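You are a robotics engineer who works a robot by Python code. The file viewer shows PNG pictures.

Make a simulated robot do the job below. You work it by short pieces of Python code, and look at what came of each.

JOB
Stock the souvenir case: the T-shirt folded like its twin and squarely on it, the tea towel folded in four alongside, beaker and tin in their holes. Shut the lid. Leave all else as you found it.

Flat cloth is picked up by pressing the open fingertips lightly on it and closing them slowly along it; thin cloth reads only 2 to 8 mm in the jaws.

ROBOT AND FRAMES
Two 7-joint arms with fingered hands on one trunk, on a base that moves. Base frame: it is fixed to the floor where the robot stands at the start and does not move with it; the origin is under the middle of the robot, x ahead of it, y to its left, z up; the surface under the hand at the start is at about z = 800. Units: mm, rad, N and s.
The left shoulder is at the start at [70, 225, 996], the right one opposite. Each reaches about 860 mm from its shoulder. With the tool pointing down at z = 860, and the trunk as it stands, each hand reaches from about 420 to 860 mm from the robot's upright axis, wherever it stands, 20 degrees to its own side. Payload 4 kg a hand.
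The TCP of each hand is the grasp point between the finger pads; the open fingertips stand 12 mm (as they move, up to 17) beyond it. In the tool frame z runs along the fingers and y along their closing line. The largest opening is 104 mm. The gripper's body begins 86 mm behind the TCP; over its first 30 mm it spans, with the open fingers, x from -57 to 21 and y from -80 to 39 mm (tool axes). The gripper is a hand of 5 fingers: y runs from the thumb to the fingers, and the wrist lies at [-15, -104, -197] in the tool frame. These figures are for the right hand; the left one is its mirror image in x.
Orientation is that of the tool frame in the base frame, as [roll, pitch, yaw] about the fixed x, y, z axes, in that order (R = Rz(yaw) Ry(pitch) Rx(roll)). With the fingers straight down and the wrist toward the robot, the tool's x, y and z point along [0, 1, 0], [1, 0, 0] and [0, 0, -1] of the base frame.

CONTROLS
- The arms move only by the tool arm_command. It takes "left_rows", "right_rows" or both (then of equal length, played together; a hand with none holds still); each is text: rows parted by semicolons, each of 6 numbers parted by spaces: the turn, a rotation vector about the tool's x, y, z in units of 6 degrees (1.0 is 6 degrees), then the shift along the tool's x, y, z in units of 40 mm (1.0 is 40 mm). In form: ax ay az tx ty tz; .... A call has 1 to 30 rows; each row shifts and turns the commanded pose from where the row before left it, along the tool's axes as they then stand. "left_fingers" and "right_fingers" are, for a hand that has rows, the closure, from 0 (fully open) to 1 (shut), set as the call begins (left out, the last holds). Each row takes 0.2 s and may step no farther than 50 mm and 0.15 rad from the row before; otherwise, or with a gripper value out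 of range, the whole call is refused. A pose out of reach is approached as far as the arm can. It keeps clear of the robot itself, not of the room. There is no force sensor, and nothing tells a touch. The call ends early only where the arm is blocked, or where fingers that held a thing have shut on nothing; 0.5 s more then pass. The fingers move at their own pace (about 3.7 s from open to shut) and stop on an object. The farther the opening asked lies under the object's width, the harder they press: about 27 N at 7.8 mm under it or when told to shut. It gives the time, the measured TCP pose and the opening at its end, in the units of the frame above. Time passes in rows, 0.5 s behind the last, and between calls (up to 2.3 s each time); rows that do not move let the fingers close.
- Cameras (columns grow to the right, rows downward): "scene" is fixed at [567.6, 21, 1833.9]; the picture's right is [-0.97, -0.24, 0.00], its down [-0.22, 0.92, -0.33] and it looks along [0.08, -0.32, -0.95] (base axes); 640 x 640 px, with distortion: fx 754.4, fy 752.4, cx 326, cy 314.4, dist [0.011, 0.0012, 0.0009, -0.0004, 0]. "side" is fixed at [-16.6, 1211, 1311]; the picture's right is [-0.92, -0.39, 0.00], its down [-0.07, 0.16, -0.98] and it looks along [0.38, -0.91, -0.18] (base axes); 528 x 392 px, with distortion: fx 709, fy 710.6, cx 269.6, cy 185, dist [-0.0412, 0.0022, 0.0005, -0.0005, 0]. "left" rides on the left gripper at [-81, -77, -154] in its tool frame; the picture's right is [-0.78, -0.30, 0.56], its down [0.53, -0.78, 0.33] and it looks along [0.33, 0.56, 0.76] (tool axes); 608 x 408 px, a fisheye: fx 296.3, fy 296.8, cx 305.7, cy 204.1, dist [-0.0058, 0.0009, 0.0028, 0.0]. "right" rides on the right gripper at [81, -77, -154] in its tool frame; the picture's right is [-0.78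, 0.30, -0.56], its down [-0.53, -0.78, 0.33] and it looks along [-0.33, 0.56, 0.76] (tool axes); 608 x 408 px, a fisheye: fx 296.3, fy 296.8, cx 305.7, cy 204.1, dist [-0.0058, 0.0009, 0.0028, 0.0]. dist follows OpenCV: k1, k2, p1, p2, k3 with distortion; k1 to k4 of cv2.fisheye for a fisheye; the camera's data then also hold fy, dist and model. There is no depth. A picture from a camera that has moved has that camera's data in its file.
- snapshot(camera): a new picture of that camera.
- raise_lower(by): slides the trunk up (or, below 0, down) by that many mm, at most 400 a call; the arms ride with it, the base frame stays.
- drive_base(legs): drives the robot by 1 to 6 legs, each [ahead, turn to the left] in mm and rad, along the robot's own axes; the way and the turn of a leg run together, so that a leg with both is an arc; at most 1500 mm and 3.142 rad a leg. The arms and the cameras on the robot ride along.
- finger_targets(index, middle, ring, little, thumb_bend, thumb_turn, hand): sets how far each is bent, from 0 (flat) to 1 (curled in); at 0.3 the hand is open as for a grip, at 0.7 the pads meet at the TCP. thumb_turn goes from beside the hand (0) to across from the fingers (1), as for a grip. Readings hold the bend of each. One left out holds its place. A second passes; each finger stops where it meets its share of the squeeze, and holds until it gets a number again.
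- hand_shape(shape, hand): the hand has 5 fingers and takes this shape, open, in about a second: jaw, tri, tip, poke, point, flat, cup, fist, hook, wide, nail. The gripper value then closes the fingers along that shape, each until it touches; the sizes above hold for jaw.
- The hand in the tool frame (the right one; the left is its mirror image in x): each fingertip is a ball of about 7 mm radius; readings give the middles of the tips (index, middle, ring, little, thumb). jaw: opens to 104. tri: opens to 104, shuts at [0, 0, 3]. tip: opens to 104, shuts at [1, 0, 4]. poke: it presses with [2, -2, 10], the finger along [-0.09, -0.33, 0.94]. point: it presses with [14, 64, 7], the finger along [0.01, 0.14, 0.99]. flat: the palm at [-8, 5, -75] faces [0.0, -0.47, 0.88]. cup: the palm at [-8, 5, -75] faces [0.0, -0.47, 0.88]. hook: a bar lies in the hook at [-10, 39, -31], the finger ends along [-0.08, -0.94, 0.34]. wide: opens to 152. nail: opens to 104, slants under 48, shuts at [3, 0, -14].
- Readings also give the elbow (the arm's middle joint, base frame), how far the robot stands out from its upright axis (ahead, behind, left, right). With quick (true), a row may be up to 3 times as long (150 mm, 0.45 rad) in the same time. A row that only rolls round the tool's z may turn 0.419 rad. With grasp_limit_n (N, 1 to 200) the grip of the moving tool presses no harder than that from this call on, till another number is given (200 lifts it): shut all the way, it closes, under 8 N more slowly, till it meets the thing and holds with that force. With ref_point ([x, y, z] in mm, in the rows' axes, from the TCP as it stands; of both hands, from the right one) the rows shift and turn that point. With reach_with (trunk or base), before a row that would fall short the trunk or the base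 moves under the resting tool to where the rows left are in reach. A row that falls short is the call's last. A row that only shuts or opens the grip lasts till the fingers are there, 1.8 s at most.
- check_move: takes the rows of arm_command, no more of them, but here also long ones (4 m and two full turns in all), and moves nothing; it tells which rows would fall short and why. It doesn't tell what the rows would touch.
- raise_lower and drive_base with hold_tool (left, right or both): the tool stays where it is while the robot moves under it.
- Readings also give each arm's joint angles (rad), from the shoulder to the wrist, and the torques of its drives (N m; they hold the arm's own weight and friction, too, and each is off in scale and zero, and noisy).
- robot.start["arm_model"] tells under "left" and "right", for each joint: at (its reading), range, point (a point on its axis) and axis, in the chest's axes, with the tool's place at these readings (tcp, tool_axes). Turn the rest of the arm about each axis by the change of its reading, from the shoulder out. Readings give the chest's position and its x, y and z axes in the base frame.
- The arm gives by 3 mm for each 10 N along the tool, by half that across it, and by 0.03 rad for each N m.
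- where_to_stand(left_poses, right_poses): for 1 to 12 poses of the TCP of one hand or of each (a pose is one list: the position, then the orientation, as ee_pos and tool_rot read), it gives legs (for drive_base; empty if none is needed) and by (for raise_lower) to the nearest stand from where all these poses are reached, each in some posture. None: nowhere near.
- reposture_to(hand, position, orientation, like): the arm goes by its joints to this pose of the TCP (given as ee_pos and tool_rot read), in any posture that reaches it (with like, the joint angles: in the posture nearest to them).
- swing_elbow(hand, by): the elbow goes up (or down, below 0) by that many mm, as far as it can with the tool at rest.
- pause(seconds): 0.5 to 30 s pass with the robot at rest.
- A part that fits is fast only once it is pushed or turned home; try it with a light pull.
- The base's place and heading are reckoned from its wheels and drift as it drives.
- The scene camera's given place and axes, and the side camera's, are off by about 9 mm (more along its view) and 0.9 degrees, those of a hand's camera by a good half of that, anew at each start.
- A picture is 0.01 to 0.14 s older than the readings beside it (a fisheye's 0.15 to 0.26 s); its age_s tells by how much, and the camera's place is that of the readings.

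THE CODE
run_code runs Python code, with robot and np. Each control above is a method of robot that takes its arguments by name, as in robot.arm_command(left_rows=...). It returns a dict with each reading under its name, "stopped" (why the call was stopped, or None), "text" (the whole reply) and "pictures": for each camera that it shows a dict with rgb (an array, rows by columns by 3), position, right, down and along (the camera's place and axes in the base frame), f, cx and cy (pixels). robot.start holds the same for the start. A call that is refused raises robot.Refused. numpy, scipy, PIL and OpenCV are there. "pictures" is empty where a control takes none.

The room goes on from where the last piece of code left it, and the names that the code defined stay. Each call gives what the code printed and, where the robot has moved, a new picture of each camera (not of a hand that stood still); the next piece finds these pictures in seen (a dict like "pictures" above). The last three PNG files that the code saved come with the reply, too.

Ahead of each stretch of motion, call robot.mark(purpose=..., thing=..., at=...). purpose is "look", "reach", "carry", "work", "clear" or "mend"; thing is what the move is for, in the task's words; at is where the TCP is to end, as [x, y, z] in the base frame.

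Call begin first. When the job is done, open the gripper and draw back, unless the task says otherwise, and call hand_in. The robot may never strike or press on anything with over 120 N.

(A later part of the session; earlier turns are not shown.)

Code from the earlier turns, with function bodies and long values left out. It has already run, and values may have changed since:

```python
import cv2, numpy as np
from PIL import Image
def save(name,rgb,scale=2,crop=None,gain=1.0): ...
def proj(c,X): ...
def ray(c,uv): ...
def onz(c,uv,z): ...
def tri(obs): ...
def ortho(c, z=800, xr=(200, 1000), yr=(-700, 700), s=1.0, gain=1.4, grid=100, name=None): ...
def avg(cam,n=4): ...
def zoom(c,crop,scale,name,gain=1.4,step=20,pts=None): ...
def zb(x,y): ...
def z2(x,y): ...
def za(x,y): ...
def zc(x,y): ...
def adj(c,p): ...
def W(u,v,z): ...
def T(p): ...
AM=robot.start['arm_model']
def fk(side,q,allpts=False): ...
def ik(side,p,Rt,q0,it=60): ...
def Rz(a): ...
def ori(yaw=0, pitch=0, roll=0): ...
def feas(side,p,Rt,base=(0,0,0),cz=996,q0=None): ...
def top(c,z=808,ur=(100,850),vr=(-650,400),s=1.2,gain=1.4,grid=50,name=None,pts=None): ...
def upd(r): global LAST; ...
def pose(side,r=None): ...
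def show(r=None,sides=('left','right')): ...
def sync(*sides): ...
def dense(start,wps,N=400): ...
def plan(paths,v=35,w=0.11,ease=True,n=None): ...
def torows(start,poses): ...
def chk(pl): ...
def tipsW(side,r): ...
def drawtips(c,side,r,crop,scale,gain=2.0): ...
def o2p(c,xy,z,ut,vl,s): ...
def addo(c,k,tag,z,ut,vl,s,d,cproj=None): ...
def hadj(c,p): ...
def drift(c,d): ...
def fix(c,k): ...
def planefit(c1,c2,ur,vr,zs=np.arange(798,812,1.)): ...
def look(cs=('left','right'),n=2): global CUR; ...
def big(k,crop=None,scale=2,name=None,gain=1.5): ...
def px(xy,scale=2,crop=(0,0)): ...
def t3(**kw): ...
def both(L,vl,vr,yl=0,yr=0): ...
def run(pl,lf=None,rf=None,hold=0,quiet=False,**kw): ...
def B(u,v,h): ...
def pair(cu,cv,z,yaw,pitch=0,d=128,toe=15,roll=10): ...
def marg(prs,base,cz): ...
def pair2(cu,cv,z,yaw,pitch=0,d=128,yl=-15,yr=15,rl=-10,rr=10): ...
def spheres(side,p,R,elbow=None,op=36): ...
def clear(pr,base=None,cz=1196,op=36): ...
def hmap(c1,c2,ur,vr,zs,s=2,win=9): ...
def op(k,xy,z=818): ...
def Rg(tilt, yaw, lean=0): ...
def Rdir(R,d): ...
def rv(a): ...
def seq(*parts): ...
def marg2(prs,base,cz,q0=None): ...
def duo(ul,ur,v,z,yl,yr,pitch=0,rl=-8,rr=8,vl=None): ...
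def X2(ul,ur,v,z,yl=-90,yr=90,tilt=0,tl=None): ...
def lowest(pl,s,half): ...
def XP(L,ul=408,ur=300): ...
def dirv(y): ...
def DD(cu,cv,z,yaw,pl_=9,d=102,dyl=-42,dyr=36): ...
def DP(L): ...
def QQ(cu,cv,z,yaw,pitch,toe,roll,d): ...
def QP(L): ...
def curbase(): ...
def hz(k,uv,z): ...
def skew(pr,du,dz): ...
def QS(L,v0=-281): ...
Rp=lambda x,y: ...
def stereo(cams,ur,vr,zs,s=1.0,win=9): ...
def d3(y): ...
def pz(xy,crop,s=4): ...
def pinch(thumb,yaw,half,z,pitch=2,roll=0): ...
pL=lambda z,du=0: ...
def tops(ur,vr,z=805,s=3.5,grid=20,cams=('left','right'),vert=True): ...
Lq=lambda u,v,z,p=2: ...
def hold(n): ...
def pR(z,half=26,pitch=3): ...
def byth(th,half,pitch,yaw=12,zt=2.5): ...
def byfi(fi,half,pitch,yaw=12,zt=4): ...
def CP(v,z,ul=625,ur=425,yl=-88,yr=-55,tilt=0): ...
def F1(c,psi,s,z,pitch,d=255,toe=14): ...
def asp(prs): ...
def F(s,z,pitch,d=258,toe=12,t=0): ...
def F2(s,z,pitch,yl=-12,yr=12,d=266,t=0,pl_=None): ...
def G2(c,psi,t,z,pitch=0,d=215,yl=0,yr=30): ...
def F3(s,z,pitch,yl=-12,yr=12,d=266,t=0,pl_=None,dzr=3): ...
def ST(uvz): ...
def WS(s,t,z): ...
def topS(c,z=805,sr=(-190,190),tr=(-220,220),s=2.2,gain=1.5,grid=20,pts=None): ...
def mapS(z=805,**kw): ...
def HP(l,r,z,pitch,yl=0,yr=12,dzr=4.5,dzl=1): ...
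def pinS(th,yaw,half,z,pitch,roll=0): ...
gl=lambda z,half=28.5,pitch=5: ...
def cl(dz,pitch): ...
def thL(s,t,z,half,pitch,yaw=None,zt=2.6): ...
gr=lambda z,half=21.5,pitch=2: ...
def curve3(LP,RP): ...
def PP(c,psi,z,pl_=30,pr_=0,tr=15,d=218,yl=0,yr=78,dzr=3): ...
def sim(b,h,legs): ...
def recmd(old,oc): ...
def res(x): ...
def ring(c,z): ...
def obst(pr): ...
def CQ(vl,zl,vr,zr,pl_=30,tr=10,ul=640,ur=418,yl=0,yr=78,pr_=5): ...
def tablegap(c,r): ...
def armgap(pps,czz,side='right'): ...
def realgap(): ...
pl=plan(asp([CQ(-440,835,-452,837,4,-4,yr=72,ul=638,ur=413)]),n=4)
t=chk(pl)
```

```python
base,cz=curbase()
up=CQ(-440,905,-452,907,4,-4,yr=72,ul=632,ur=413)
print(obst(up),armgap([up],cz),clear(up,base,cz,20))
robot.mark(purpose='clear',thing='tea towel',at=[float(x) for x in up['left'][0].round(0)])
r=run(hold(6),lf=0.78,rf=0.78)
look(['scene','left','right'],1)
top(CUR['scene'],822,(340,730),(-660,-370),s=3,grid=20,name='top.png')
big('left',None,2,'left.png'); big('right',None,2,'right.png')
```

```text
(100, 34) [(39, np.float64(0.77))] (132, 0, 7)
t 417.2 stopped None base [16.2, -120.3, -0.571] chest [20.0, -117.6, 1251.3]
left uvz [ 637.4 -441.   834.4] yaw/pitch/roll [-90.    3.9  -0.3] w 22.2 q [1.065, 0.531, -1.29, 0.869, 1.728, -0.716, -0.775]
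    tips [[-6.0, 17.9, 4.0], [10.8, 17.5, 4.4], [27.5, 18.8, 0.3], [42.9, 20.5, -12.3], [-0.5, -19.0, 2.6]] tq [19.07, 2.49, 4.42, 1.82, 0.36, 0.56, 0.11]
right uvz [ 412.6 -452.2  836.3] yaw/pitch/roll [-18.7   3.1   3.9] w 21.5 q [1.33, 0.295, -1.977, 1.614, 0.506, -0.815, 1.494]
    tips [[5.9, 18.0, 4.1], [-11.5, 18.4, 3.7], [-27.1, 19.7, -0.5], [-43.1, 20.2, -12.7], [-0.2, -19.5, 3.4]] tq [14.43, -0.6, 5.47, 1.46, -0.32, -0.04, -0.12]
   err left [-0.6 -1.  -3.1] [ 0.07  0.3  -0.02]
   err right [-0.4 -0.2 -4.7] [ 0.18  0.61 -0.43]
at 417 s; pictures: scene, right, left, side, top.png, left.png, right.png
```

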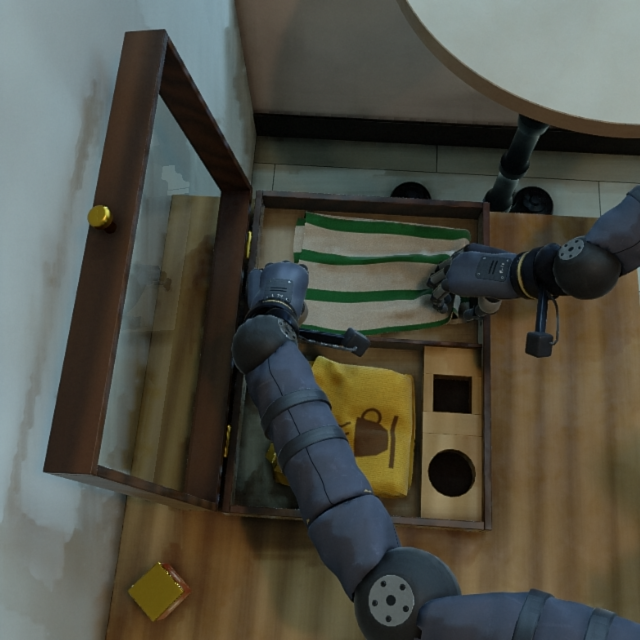

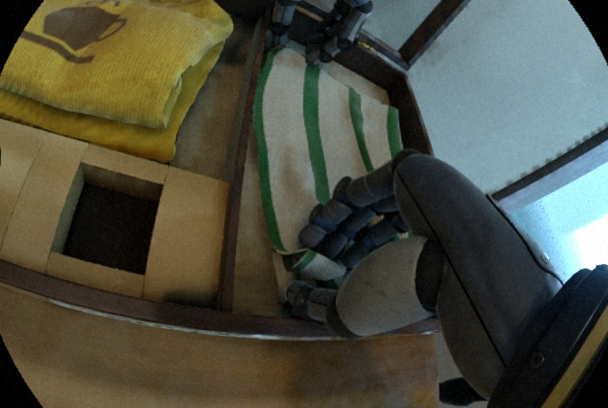

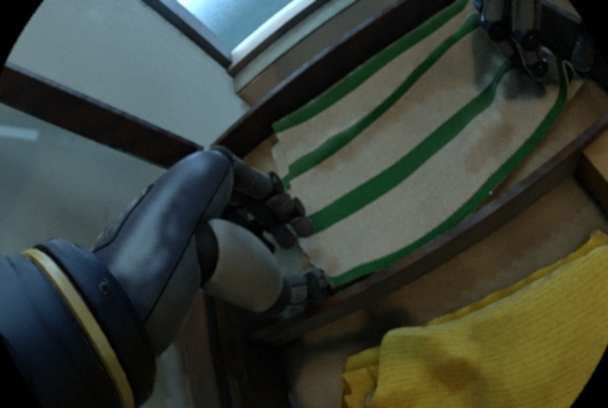

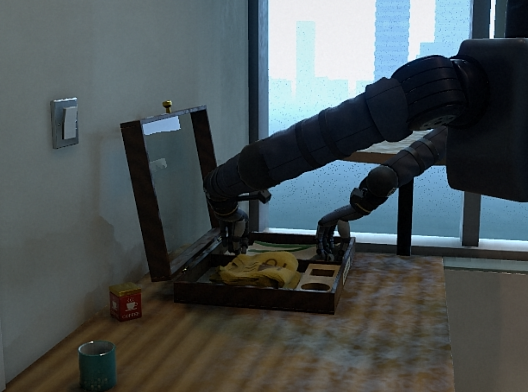

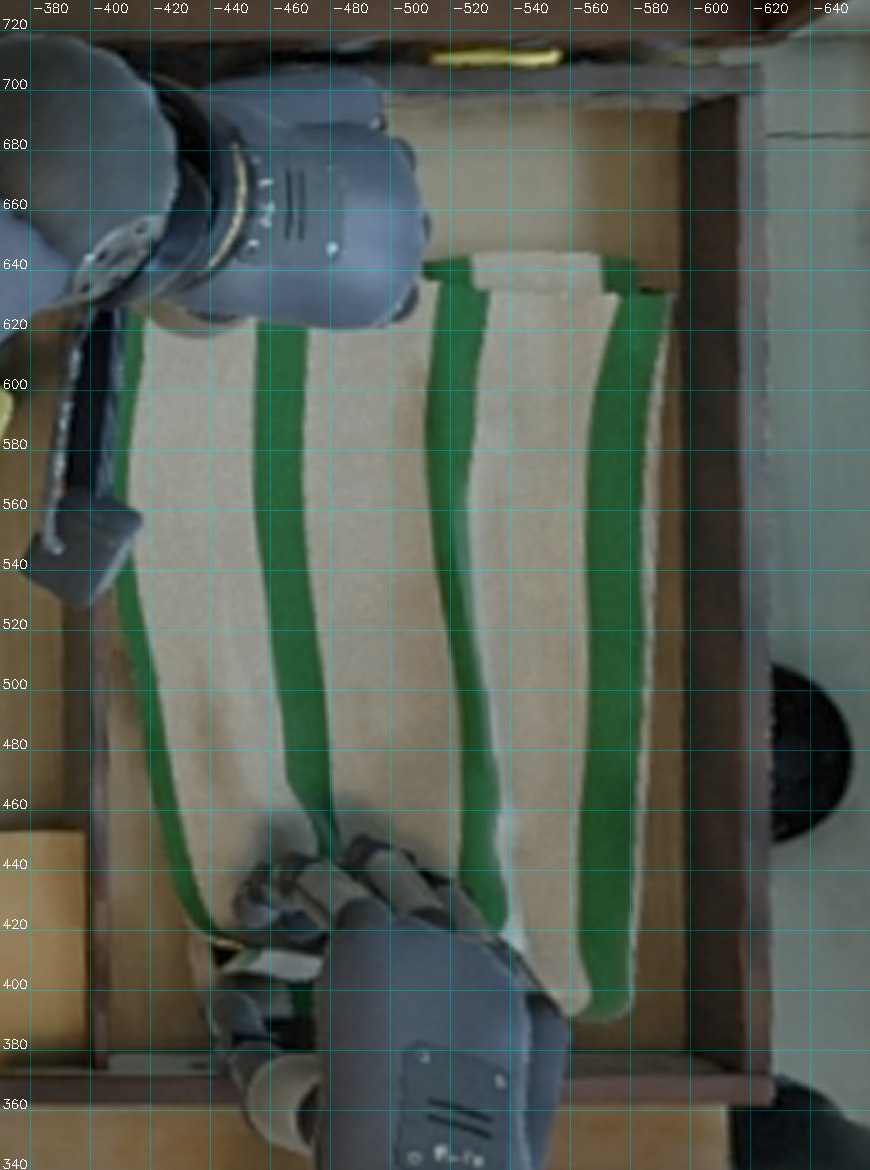

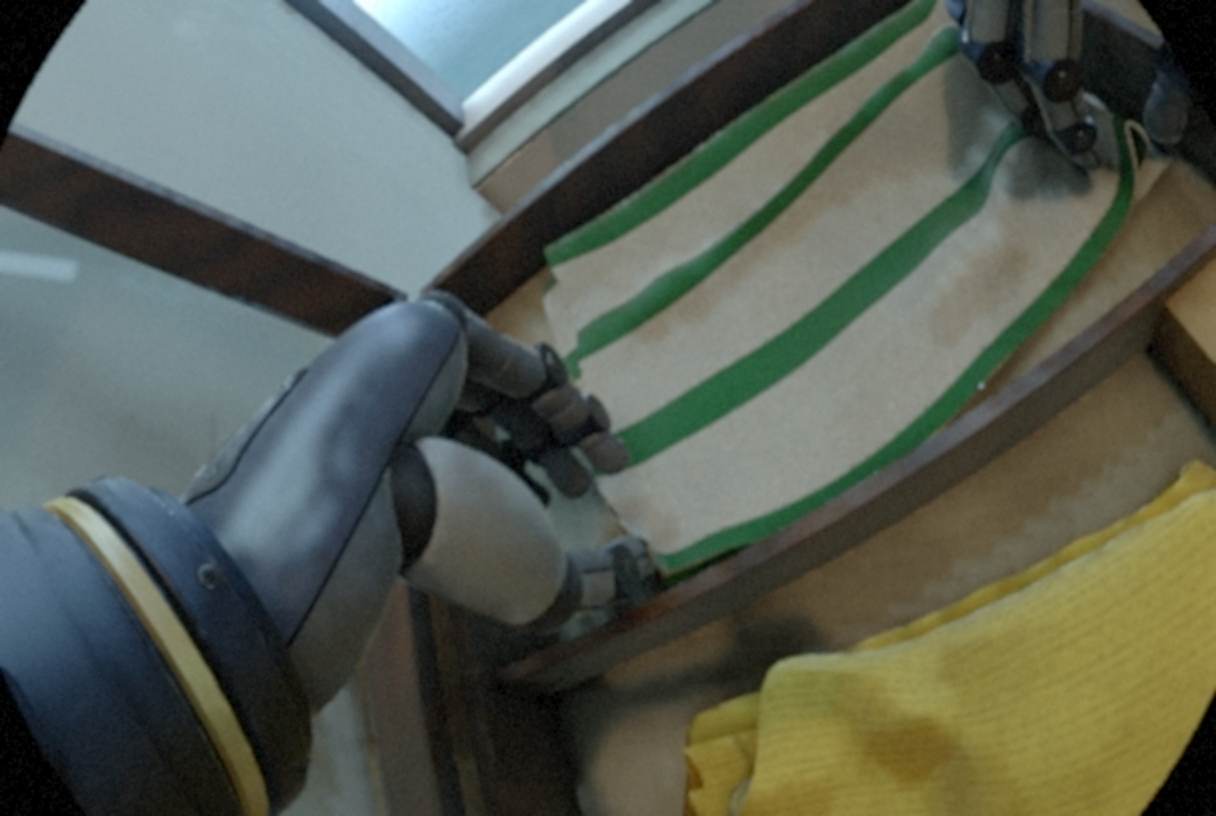

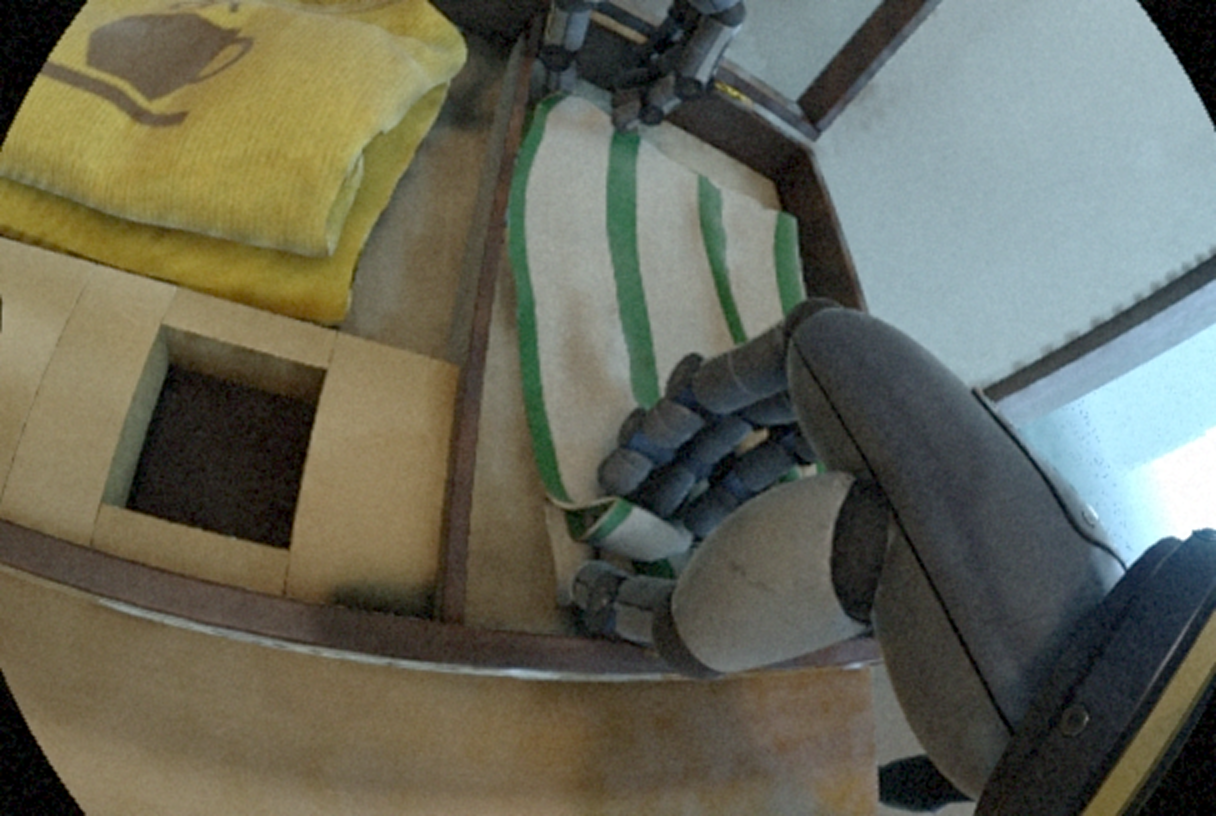

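```python
w1=CQ(-441,850,-452,851,4,-4,yr=72,ul=637,ur=410)
w2=CQ(-441,868,-450,862,4,-4,yr=72,ul=635,ur=394)
w3=CQ(-440,915,-440,915,4,-4,yr=72,ul=630,ur=370)
print([obst(w) for w in (w1,w2,w3)],armgap([w1,w2,w3],cz))
pl=plan(asp([w1,w2,w3]),v=18)
print(chk(pl)[:60],len(pl['left']))
r=run(pl)
look(['scene','left','right','side'],2)
top(CUR['scene'],822,(340,730),(-660,-370),s=3,grid=20,name='top.png')
big('left',None,2,'left.png'); big('right',None,2,'right.png')
```

```text
[(99, 20), (100, 25), (112, 38)] [(24, np.float64(0.76)), (30, np.float64(0.77)), (38, np.float64(0.59))]
every row is in reach
left fingertips at the last pose, as n 8
t 419.3 stopped None base [16.2, -120.3, -0.571] chest [19.6, -117.9, 1251.7]
left uvz [ 629.4 -441.6  914.6] yaw/pitch/roll [-89.9   3.9  -0.2] w 22.2 q [1.173, 0.641, -1.309, 1.105, 1.627, -0.798, -0.536]
    tips [[-6.0, 17.9, 4.0], [10.8, 17.5, 4.4], [27.5, 18.8, 0.3], [42.9, 20.5, -12.3], [-0.5, -19.0, 2.6]] tq [18.74, 1.05, 5.96, 0.79, 0.44, 0.58, 0.08]
right uvz [ 369.2 -440.   914.8] yaw/pitch/roll [-18.7   3.2   3.9] w 22.5 q [1.468, 0.424, -1.936, 1.93, 0.585, -0.979, 1.511]
    tips [[5.9, 18.0, 4.1], [-11.5, 18.4, 3.7], [-27.1, 19.7, -0.5], [-43.1, 20.2, -12.7], [-0.2, -19.5, 3.4]] tq [15.3, -0.05, 7.04, 0.78, -0.54, 0.29, -0.11]
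   err left [-0.6 -1.6 -2.9] [0.08 0.25 0.1 ]
   err right [-0.8 -0.  -4.2] [ 0.17  0.56 -0.37]
at 419 s; pictures: scene, right, left, side, top.png, left.png, right.png
```

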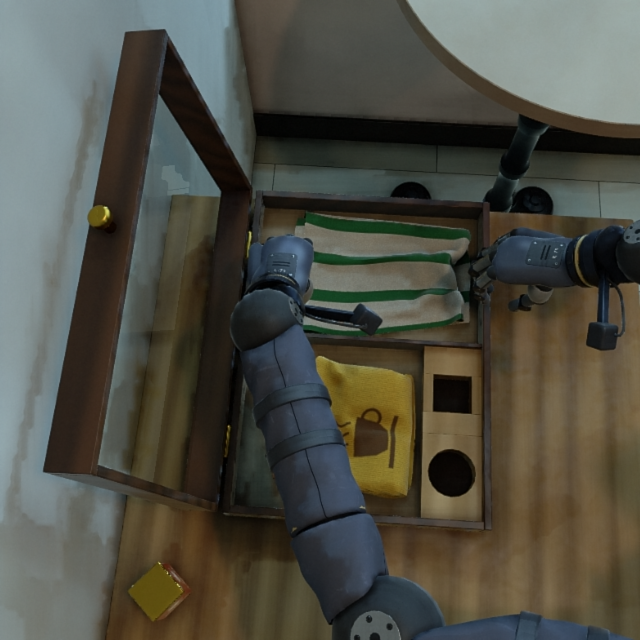

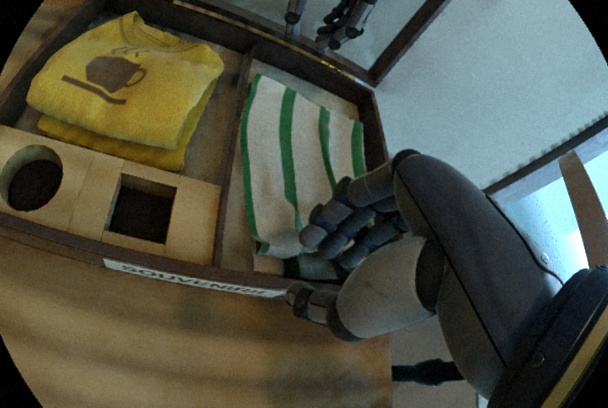

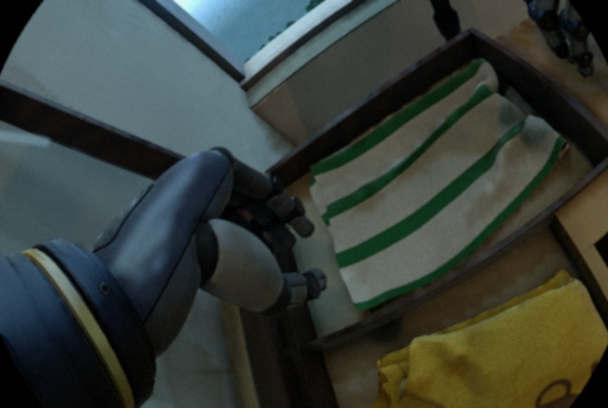

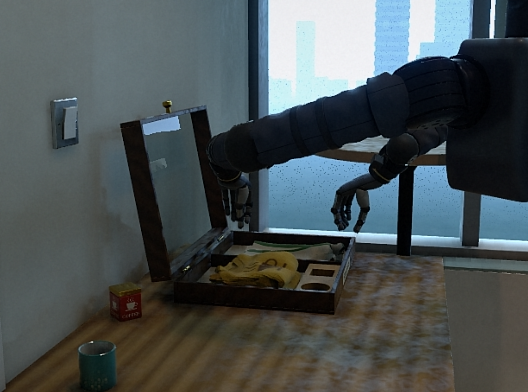

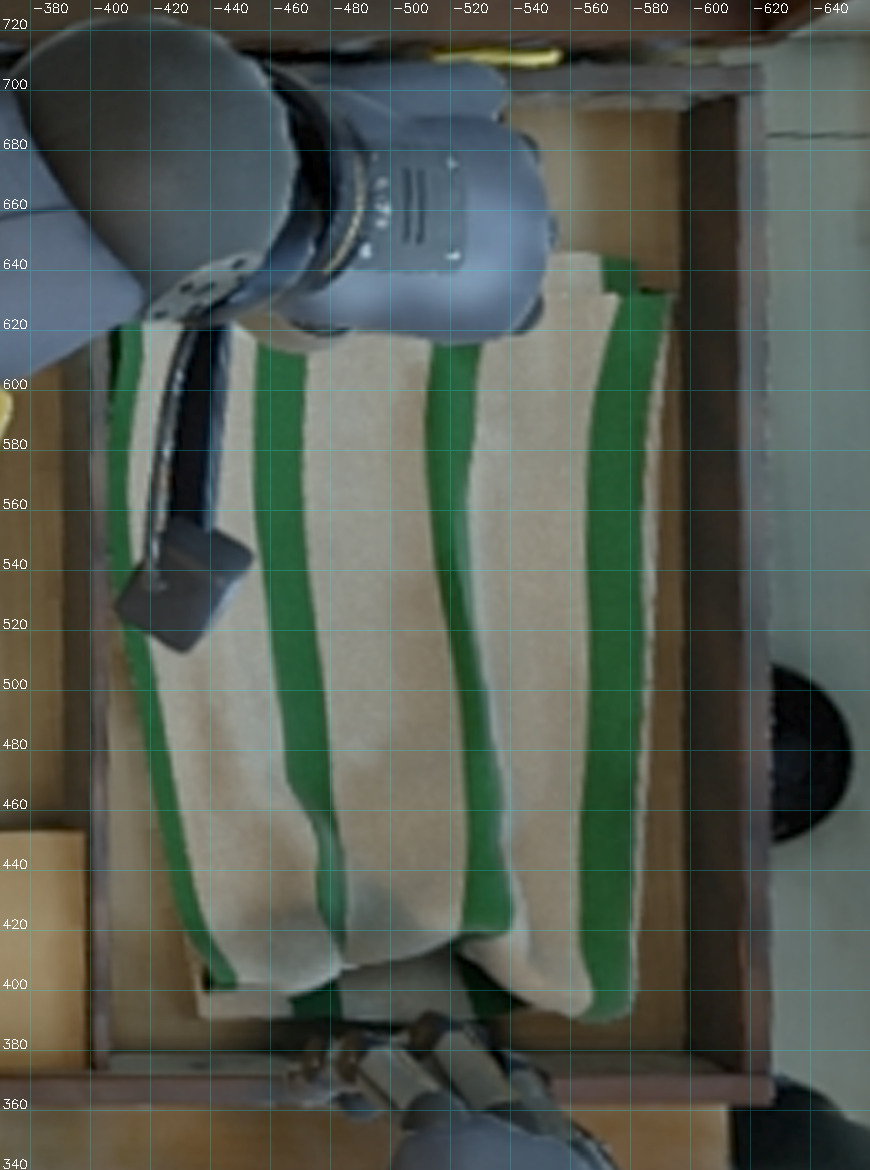

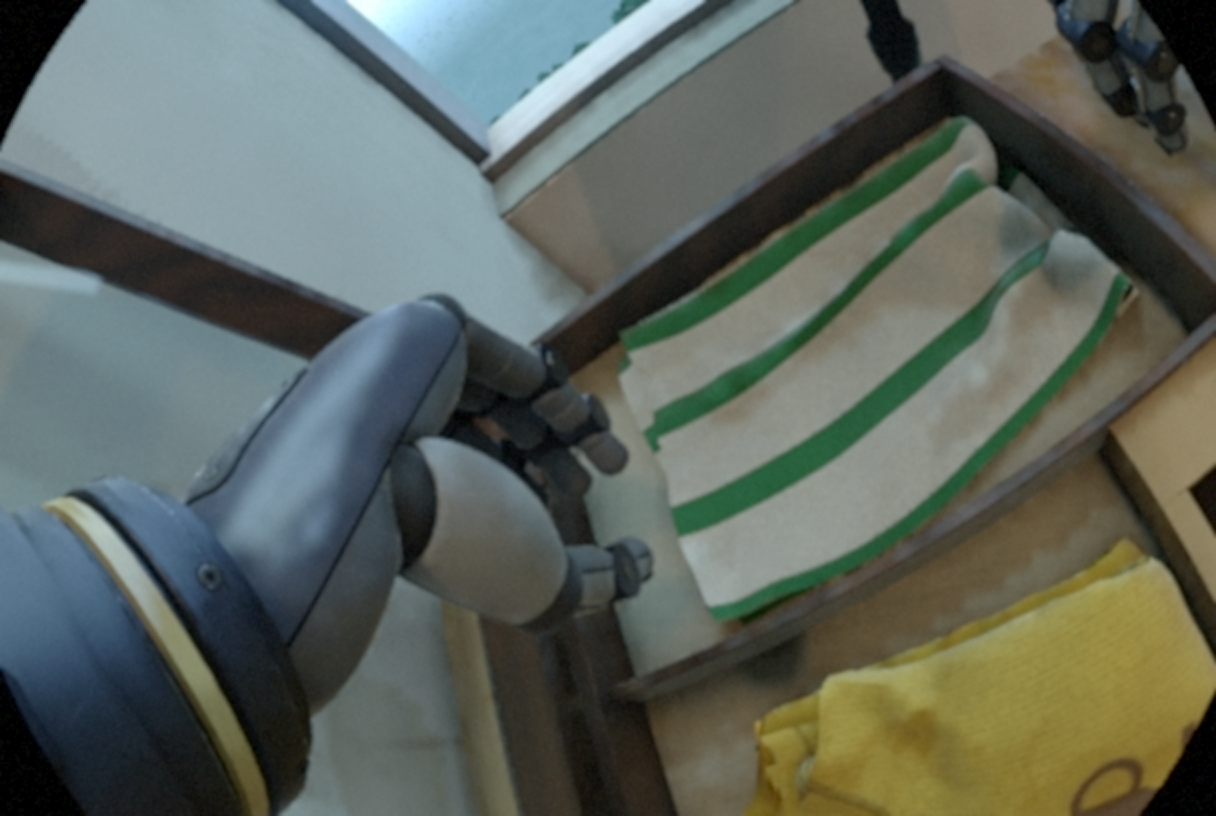

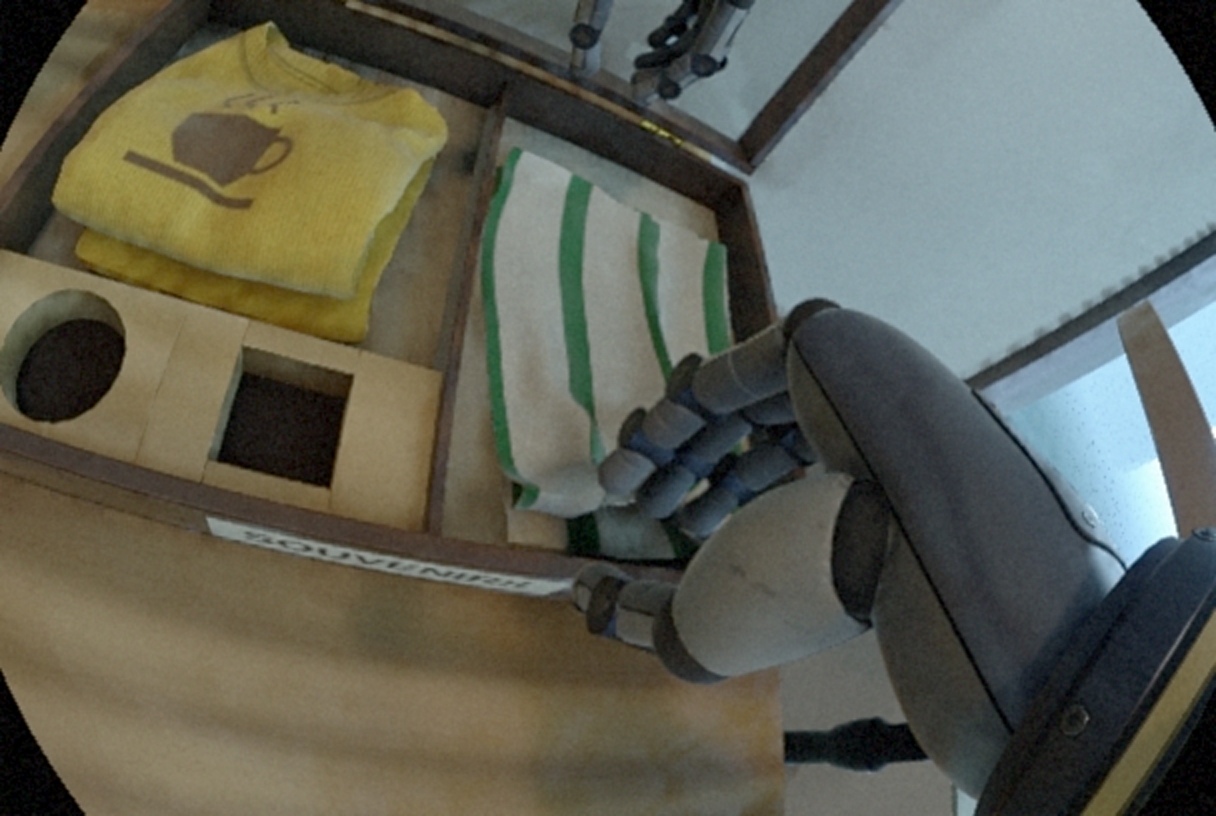

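```python
look(['scene','left','right','side'],4)
zoom(CUR['side'],(190,220,370,320),6,'side.png',1.6)
zoom(CUR['left'],(290,40,600,340),4,'left.png',1.5)
zoom(CUR['right'],(210,50,400,300),5,'right.png',1.5)
```

```text
at 419 s; pictures: side.png, left.png, right.png
```

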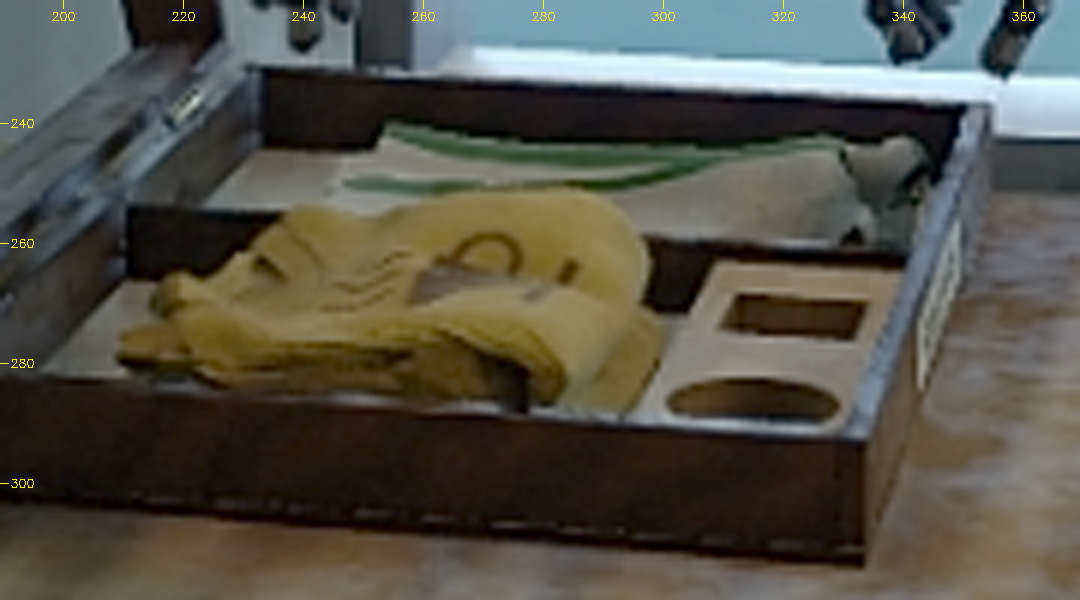

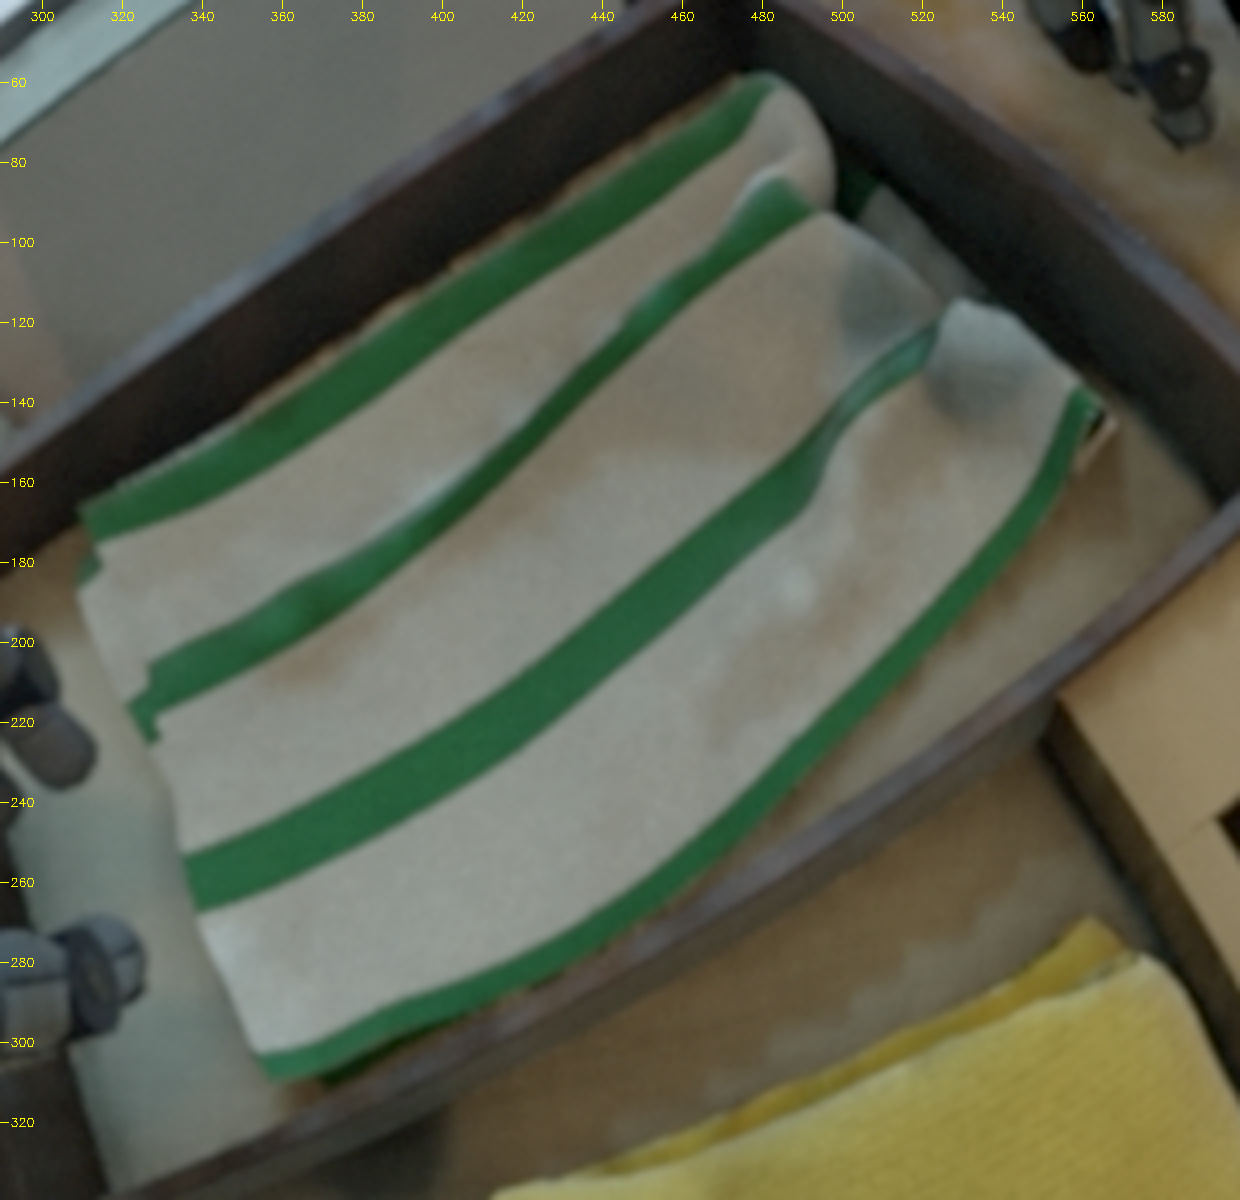

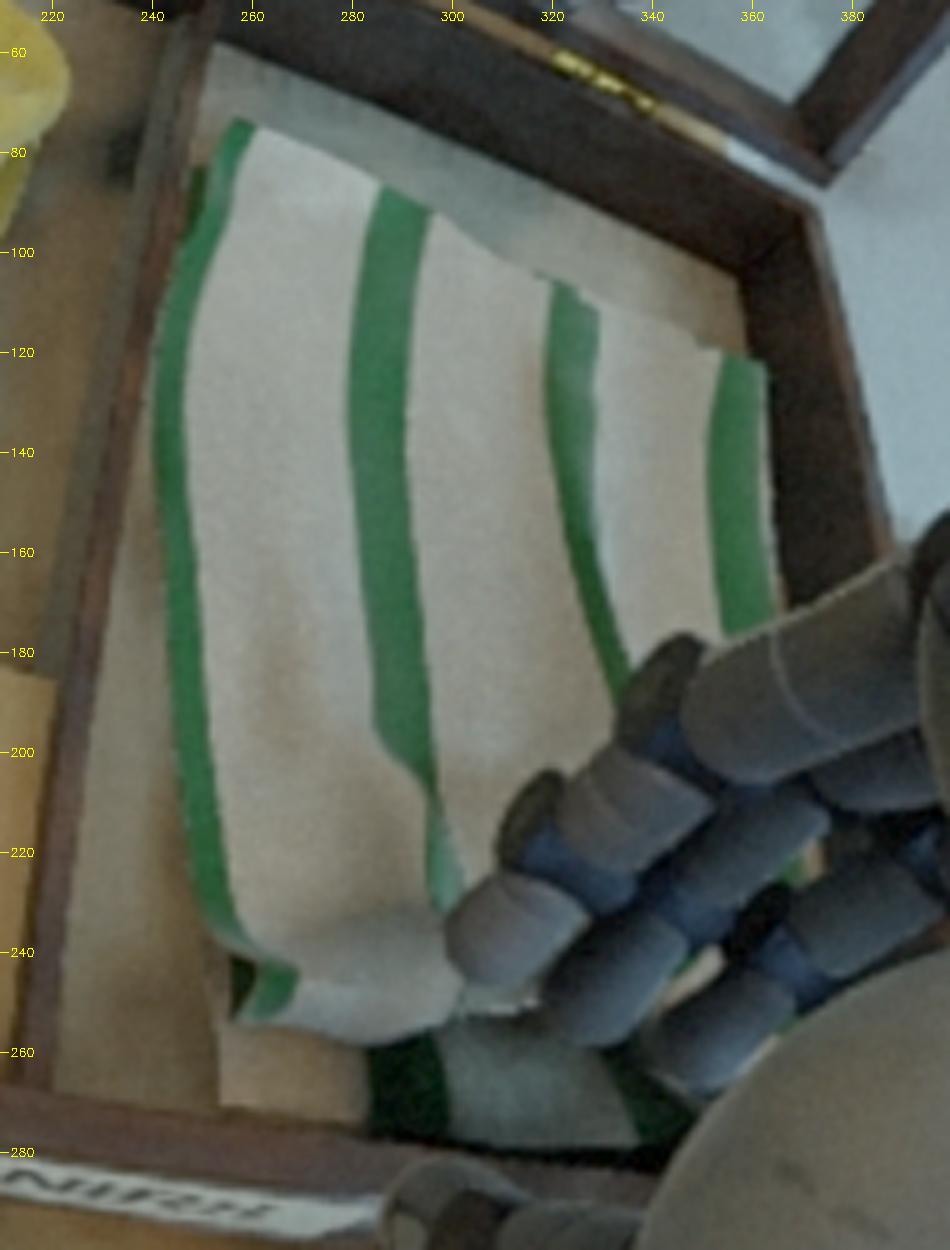

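```python
sc=lambda u,v,z=822: proj(CUR['scene'],W(u,v,z))
print('ridge',t3(scene=sc(420,-532),left=(485,86),side=(328,244)))
print('ridge2',t3(scene=sc(408,-482),left=(528,116)))
print('near corner top',t3(scene=sc(402,-444),left=(560,137),right=(267,244)))
print('near corner bottom',t3(scene=sc(391,-437),left=(568,146),right=(253,270)))
print('far corner top',t3(left=(356,308),right=(256,73)))
print('far corner 2nd',t3(left=(371,310),right=(248,83)))
print('far crease',t3(scene=sc(632,-593),left=(309,166),right=(362,122),side=(254,240)))
print('near crease',t3(scene=sc(390,-575),left=(481,59),side=(341,243)))
print('stripe2 far',t3(left=(336,260),right=(291,89)))
print('stripe3 far',t3(left=(327,211),right=(325,108)))
print('strip stripe3 far',T(onz(CUR['left'],(324,221),815)).round(0),'strip stripe4',T(onz(CUR['left'],(309,183),815)).round(0))
```

```text
ridge (array([ 426., -523.,  848.]), [3.6, 3.5, 0.5])
ridge2 (array([ 410., -481.,  830.]), [1.9, 1.9])
near corner top (array([ 406., -441.,  838.]), [3.3, 1.5, 2.0])
near corner bottom (array([ 389., -442.,  809.]), [0.8, 0.3, 0.6])
far corner top (array([ 641., -416.,  827.]), [0.5, 0.5])
far corner 2nd (array([ 634., -412.,  812.]), [0.6, 0.6])
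far crease (array([ 633., -590.,  831.]), [1.4, 0.4, 1.1, 1.3])
near crease (array([ 397., -566.,  841.]), [3.8, 2.2, 1.8])
stripe2 far (array([ 646., -472.,  821.]), [0.1, 0.1])
stripe3 far (array([ 636., -528.,  821.]), [0.4, 0.4])
strip stripe3 far [ 646. -523.  815.] strip stripe4 [ 647. -582.  815.]
at 419 s; pictures: none, as the robot has not moved
```

```python
def SQ(l,r,pl_=-8,yr=-35,pr_=-12):
    return {'left':(W(l[0],l[1],l[2]+2.8),ori(-90,pl_,0)),'right':(W(r[0],r[1],r[2]+4.4),ori(yr,pr_,0))}
s1=SQ((602,-480,858),(420,-490,882),yr=-32,pr_=-9)
s2=SQ((600,-490,833),(424,-503,860))
s3=SQ((600,-499,831),(418,-516,843))
s4=SQ((600,-509,831),(412,-527,835))
s5=SQ((598,-509,890),(408,-520,890))
S=[s1,s2,s3,s4,s5]
print([obst(w) for w in S]); print(armgap(S,cz)); print([clear(w,base,cz,20) for w in S]); print(marg(S,base,cz).round(2))
print(realgap())
pl=seq((asp([s1,s2]),dict(v=25)),(asp([s3,s4]),dict(v=8)))
print(chk(pl)[:400],len(pl['left']))
for s_ in ('left','right'):
    p,R=s4[s_]; print(s_,[T(p+R@np.array(t)).round(0) for t in LAST[s_+'_fingertips']])
```

```text
[(85, 56), (72, 54), (58, 53), (46, 53), (55, 65)]
[(34, np.float64(0.65)), (18, np.float64(0.62)), (8, np.float64(0.64)), (3, np.float64(0.67)), (16, np.float64(0.7))]
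[(56, 0, 0), (39, 0, 0), (40, 0, 0), (44, 0, 0), (47, 0, 0)]
[0.76 0.65 0.62 0.62 0.54 0.64 0.43 0.67 0.68 0.7 ]
(array([  37., -627., 1213.]), 63)
every row is in reach
left fingertips at the last pose, as now bent (base frame): [[679.0, -411.0, 824.0], [696.0, -407.0, 824.0], [713.0, -406.0, 828.0], [728.0, -407.0, 840.0], [678.0, -374.0, 831.0]]
right fingertips at the last pose, as now bent (base frame): [[517.0, -445.0, 826.0], [511.0, -461.0, 826.0], [505.0, -477.0, 830.0], [503.0, -492.0, 841.0], [482.0, -435.0, 835.0]] 14
left [array([ 594., -526.,  827.]), array([ 611., -526.,  827.]), array([ 628., -528.,  831.]), array([ 643., -531.,  843.]), array([ 600., -490.,  834.])]
right [array([ 429., -532.,  832.]), array([ 420., -546.,  832.]), array([ 412., -560.,  836.]), array([ 406., -575.,  848.]), array([ 396., -516.,  840.])]
at 419 s; pictures: scene, side
```

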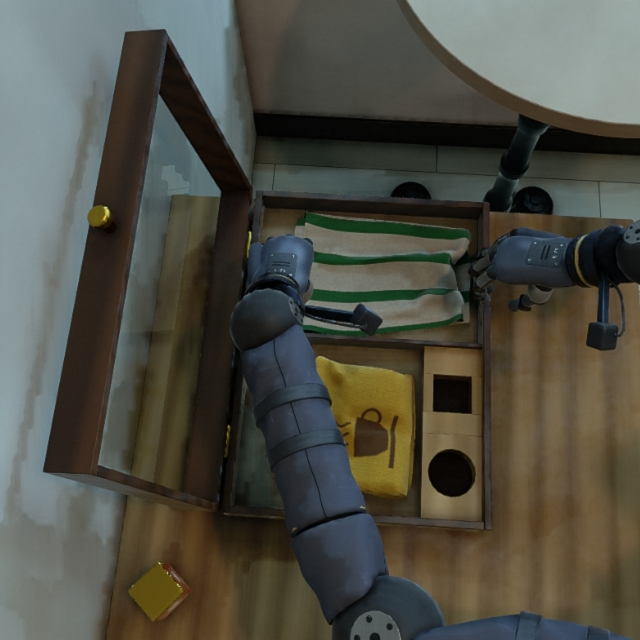

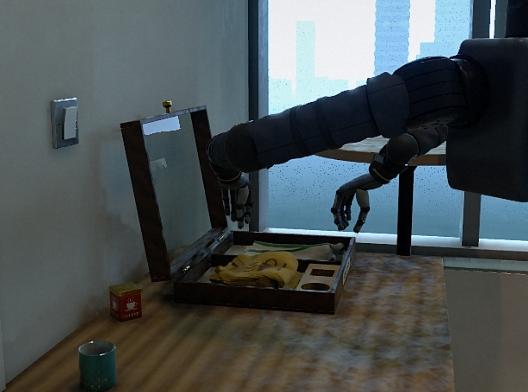

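```python
def LQ(u,v,z,yaw=-90,p=-8,r=0): return (W(u,v,z+2.8),ori(yaw,p,r))
for rp in [(170,-520,900,-50,0),(180,-490,900,-45,0),(150,-480,880,-45,0),(200,-500,900,-45,0),(140,-500,900,-50,-10)]:
    pr={'right':(W(*rp[:3]),ori(rp[3],rp[4],0)),'left':LQ(416,-527,835)}
    q,e,m,pts=feas('right',*pr['right'],base,cz,LAST['right_joint angles']); el=Rz(base[2])@pts[3]+np.array([base[0],base[1],cz])
    print(rp,obst(pr),armgap([pr],cz),clear(pr,base,cz,20),T(el).round(0),np.round(q,2))
print(AM['right']['range'] if 'range' in AM['right'] else AM['right'].keys())
```

```text
(170, -520, 900, -50, 0) (71, 236) [(106, np.float64(0.14))] (118, 0, 7) [-138. -650. 1161.] [ 1.15  0.92 -1.77  2.37  0.36 -1.48  1.73]
(180, -490, 900, -45, 0) (88, 236) [(104, np.float64(0.12))] (99, 0, 10) [-115. -648. 1152.] [ 1.15  0.85 -1.79  2.39  0.34 -1.5   1.72]
(150, -480, 880, -45, 0) (112, 236) [(126, np.float64(0.08))] (132, 0, 7) [-144. -639. 1132.] [ 1.01  0.9  -1.78  2.43  0.2  -1.51  1.71]
(200, -500, 900, -45, 0) (77, 236) [(92, np.float64(0.19))] (83, 0, 7) [-103. -650. 1157.] [ 1.18  0.81 -1.78  2.32  0.38 -1.47  1.7 ]
(140, -500, 900, -50, -10) (84, 236) [(111, np.float64(0.11))] (133, 0, 0) [-149. -652. 1176.] [ 1.21  0.96 -1.78  2.4   0.58 -1.44  1.7 ]
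[[-1.15192, 2.96706], [-0.40143, 2.56563], [-2.56563, 2.56563], [0.03491, 2.51327], [-2.86234, 2.86234], [-2.00713, 2.00713], [-3.00197, 3.00197]]
at 419 s; pictures: none, as the robot has not moved
```

```python
RR=(W(185,-505,900),ori(-48,0,0))
a1={'left':LQ(604,-478,860),'right':(W(270,-470,918),ori(-34,2,2))}
a2={'left':LQ(600,-489,833),'right':RR}
pl1=plan(asp([a1,a2]),v=30)
print(chk(pl1)[:40],len(pl1['left']),obst(a1),armgap([a1,a2],cz),clear(a1,base,cz,20))
robot.mark(purpose='work',thing='tea towel',at=[float(x) for x in W(600,-510,831).round(0)])
r=run(pl1)
look(['scene','left'],1)
L0=CUR['left']
r=run(plan({'left':[LQ(600,-496,831),LQ(600,-510,831)]},v=6))
look(['scene','left','right'],2)
top(CUR['scene'],822,(340,730),(-660,-370),s=3,grid=20,name='top.png')
save('l0.png',L0['rgb'],2,None,1.5); big('left',None,2,'left.png')
```

```text
every row is in reach
left fingertips at 9 (80, 54) [(71, np.float64(0.3)), (101, np.float64(0.16))] (196, 0, 10)
t 421.4 stopped None base [16.2, -120.3, -0.571] chest [19.5, -117.9, 1251.0]
left uvz [ 598.5 -490.2  832.5] yaw/pitch/roll [-90.   -8.1  -0.2] w 22.2 q [1.176, 0.288, -1.414, 0.667, 1.578, -0.855, -0.565]
    tips [[-6.0, 17.9, 4.0], [10.8, 17.5, 4.4], [27.5, 18.8, 0.3], [42.9, 20.5, -12.3], [-0.5, -19.0, 2.6]] tq [20.65, 1.22, 2.57, 1.41, 0.19, 0.59, 0.15]
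right uvz [ 184.2 -504.8  896.5] yaw/pitch/roll [-48.4  -0.2  -0.1] w 22.5 q [1.388, 0.808, -2.035, 2.358, 0.403, -1.433, 1.902]
    tips [[5.9, 18.0, 4.1], [-11.5, 18.4, 3.7], [-27.1, 19.7, -0.5], [-43.1, 20.2, -12.7], [-0.2, -19.5, 3.4]] tq [10.86, 1.12, 5.31, 2.9, -0.62, -0.25, -0.07]
   err left [-1.5 -1.2 -3.3] [0.07 0.25 0.04]
   err right [-0.8  0.2 -3.5] [ 0.04  0.23 -0.42]
t 422.9 stopped None base [16.2, -120.3, -0.571] chest [19.4, -118.2, 1251.0]
left uvz [ 598.8 -510.9  830.2] yaw/pitch/roll [-89.9  -8.1  -0.2] w 22.2 q [1.189, 0.161, -1.375, 0.447, 1.613, -0.871, -0.682]
    tips [[-6.0, 17.9, 4.0], [10.8, 17.5, 4.4], [27.5, 18.8, 0.3], [42.9, 20.5, -12.3], [-0.5, -19.0, 2.6]] tq [21.62, -0.23, 3.07, 0.67, 0.36, 0.42, 0.03]
   err left [-1.2 -0.9 -3.6] [0.07 0.25 0.1 ]
at 423 s; pictures: scene, right, left, side, top.png, l0.png, left.png
```

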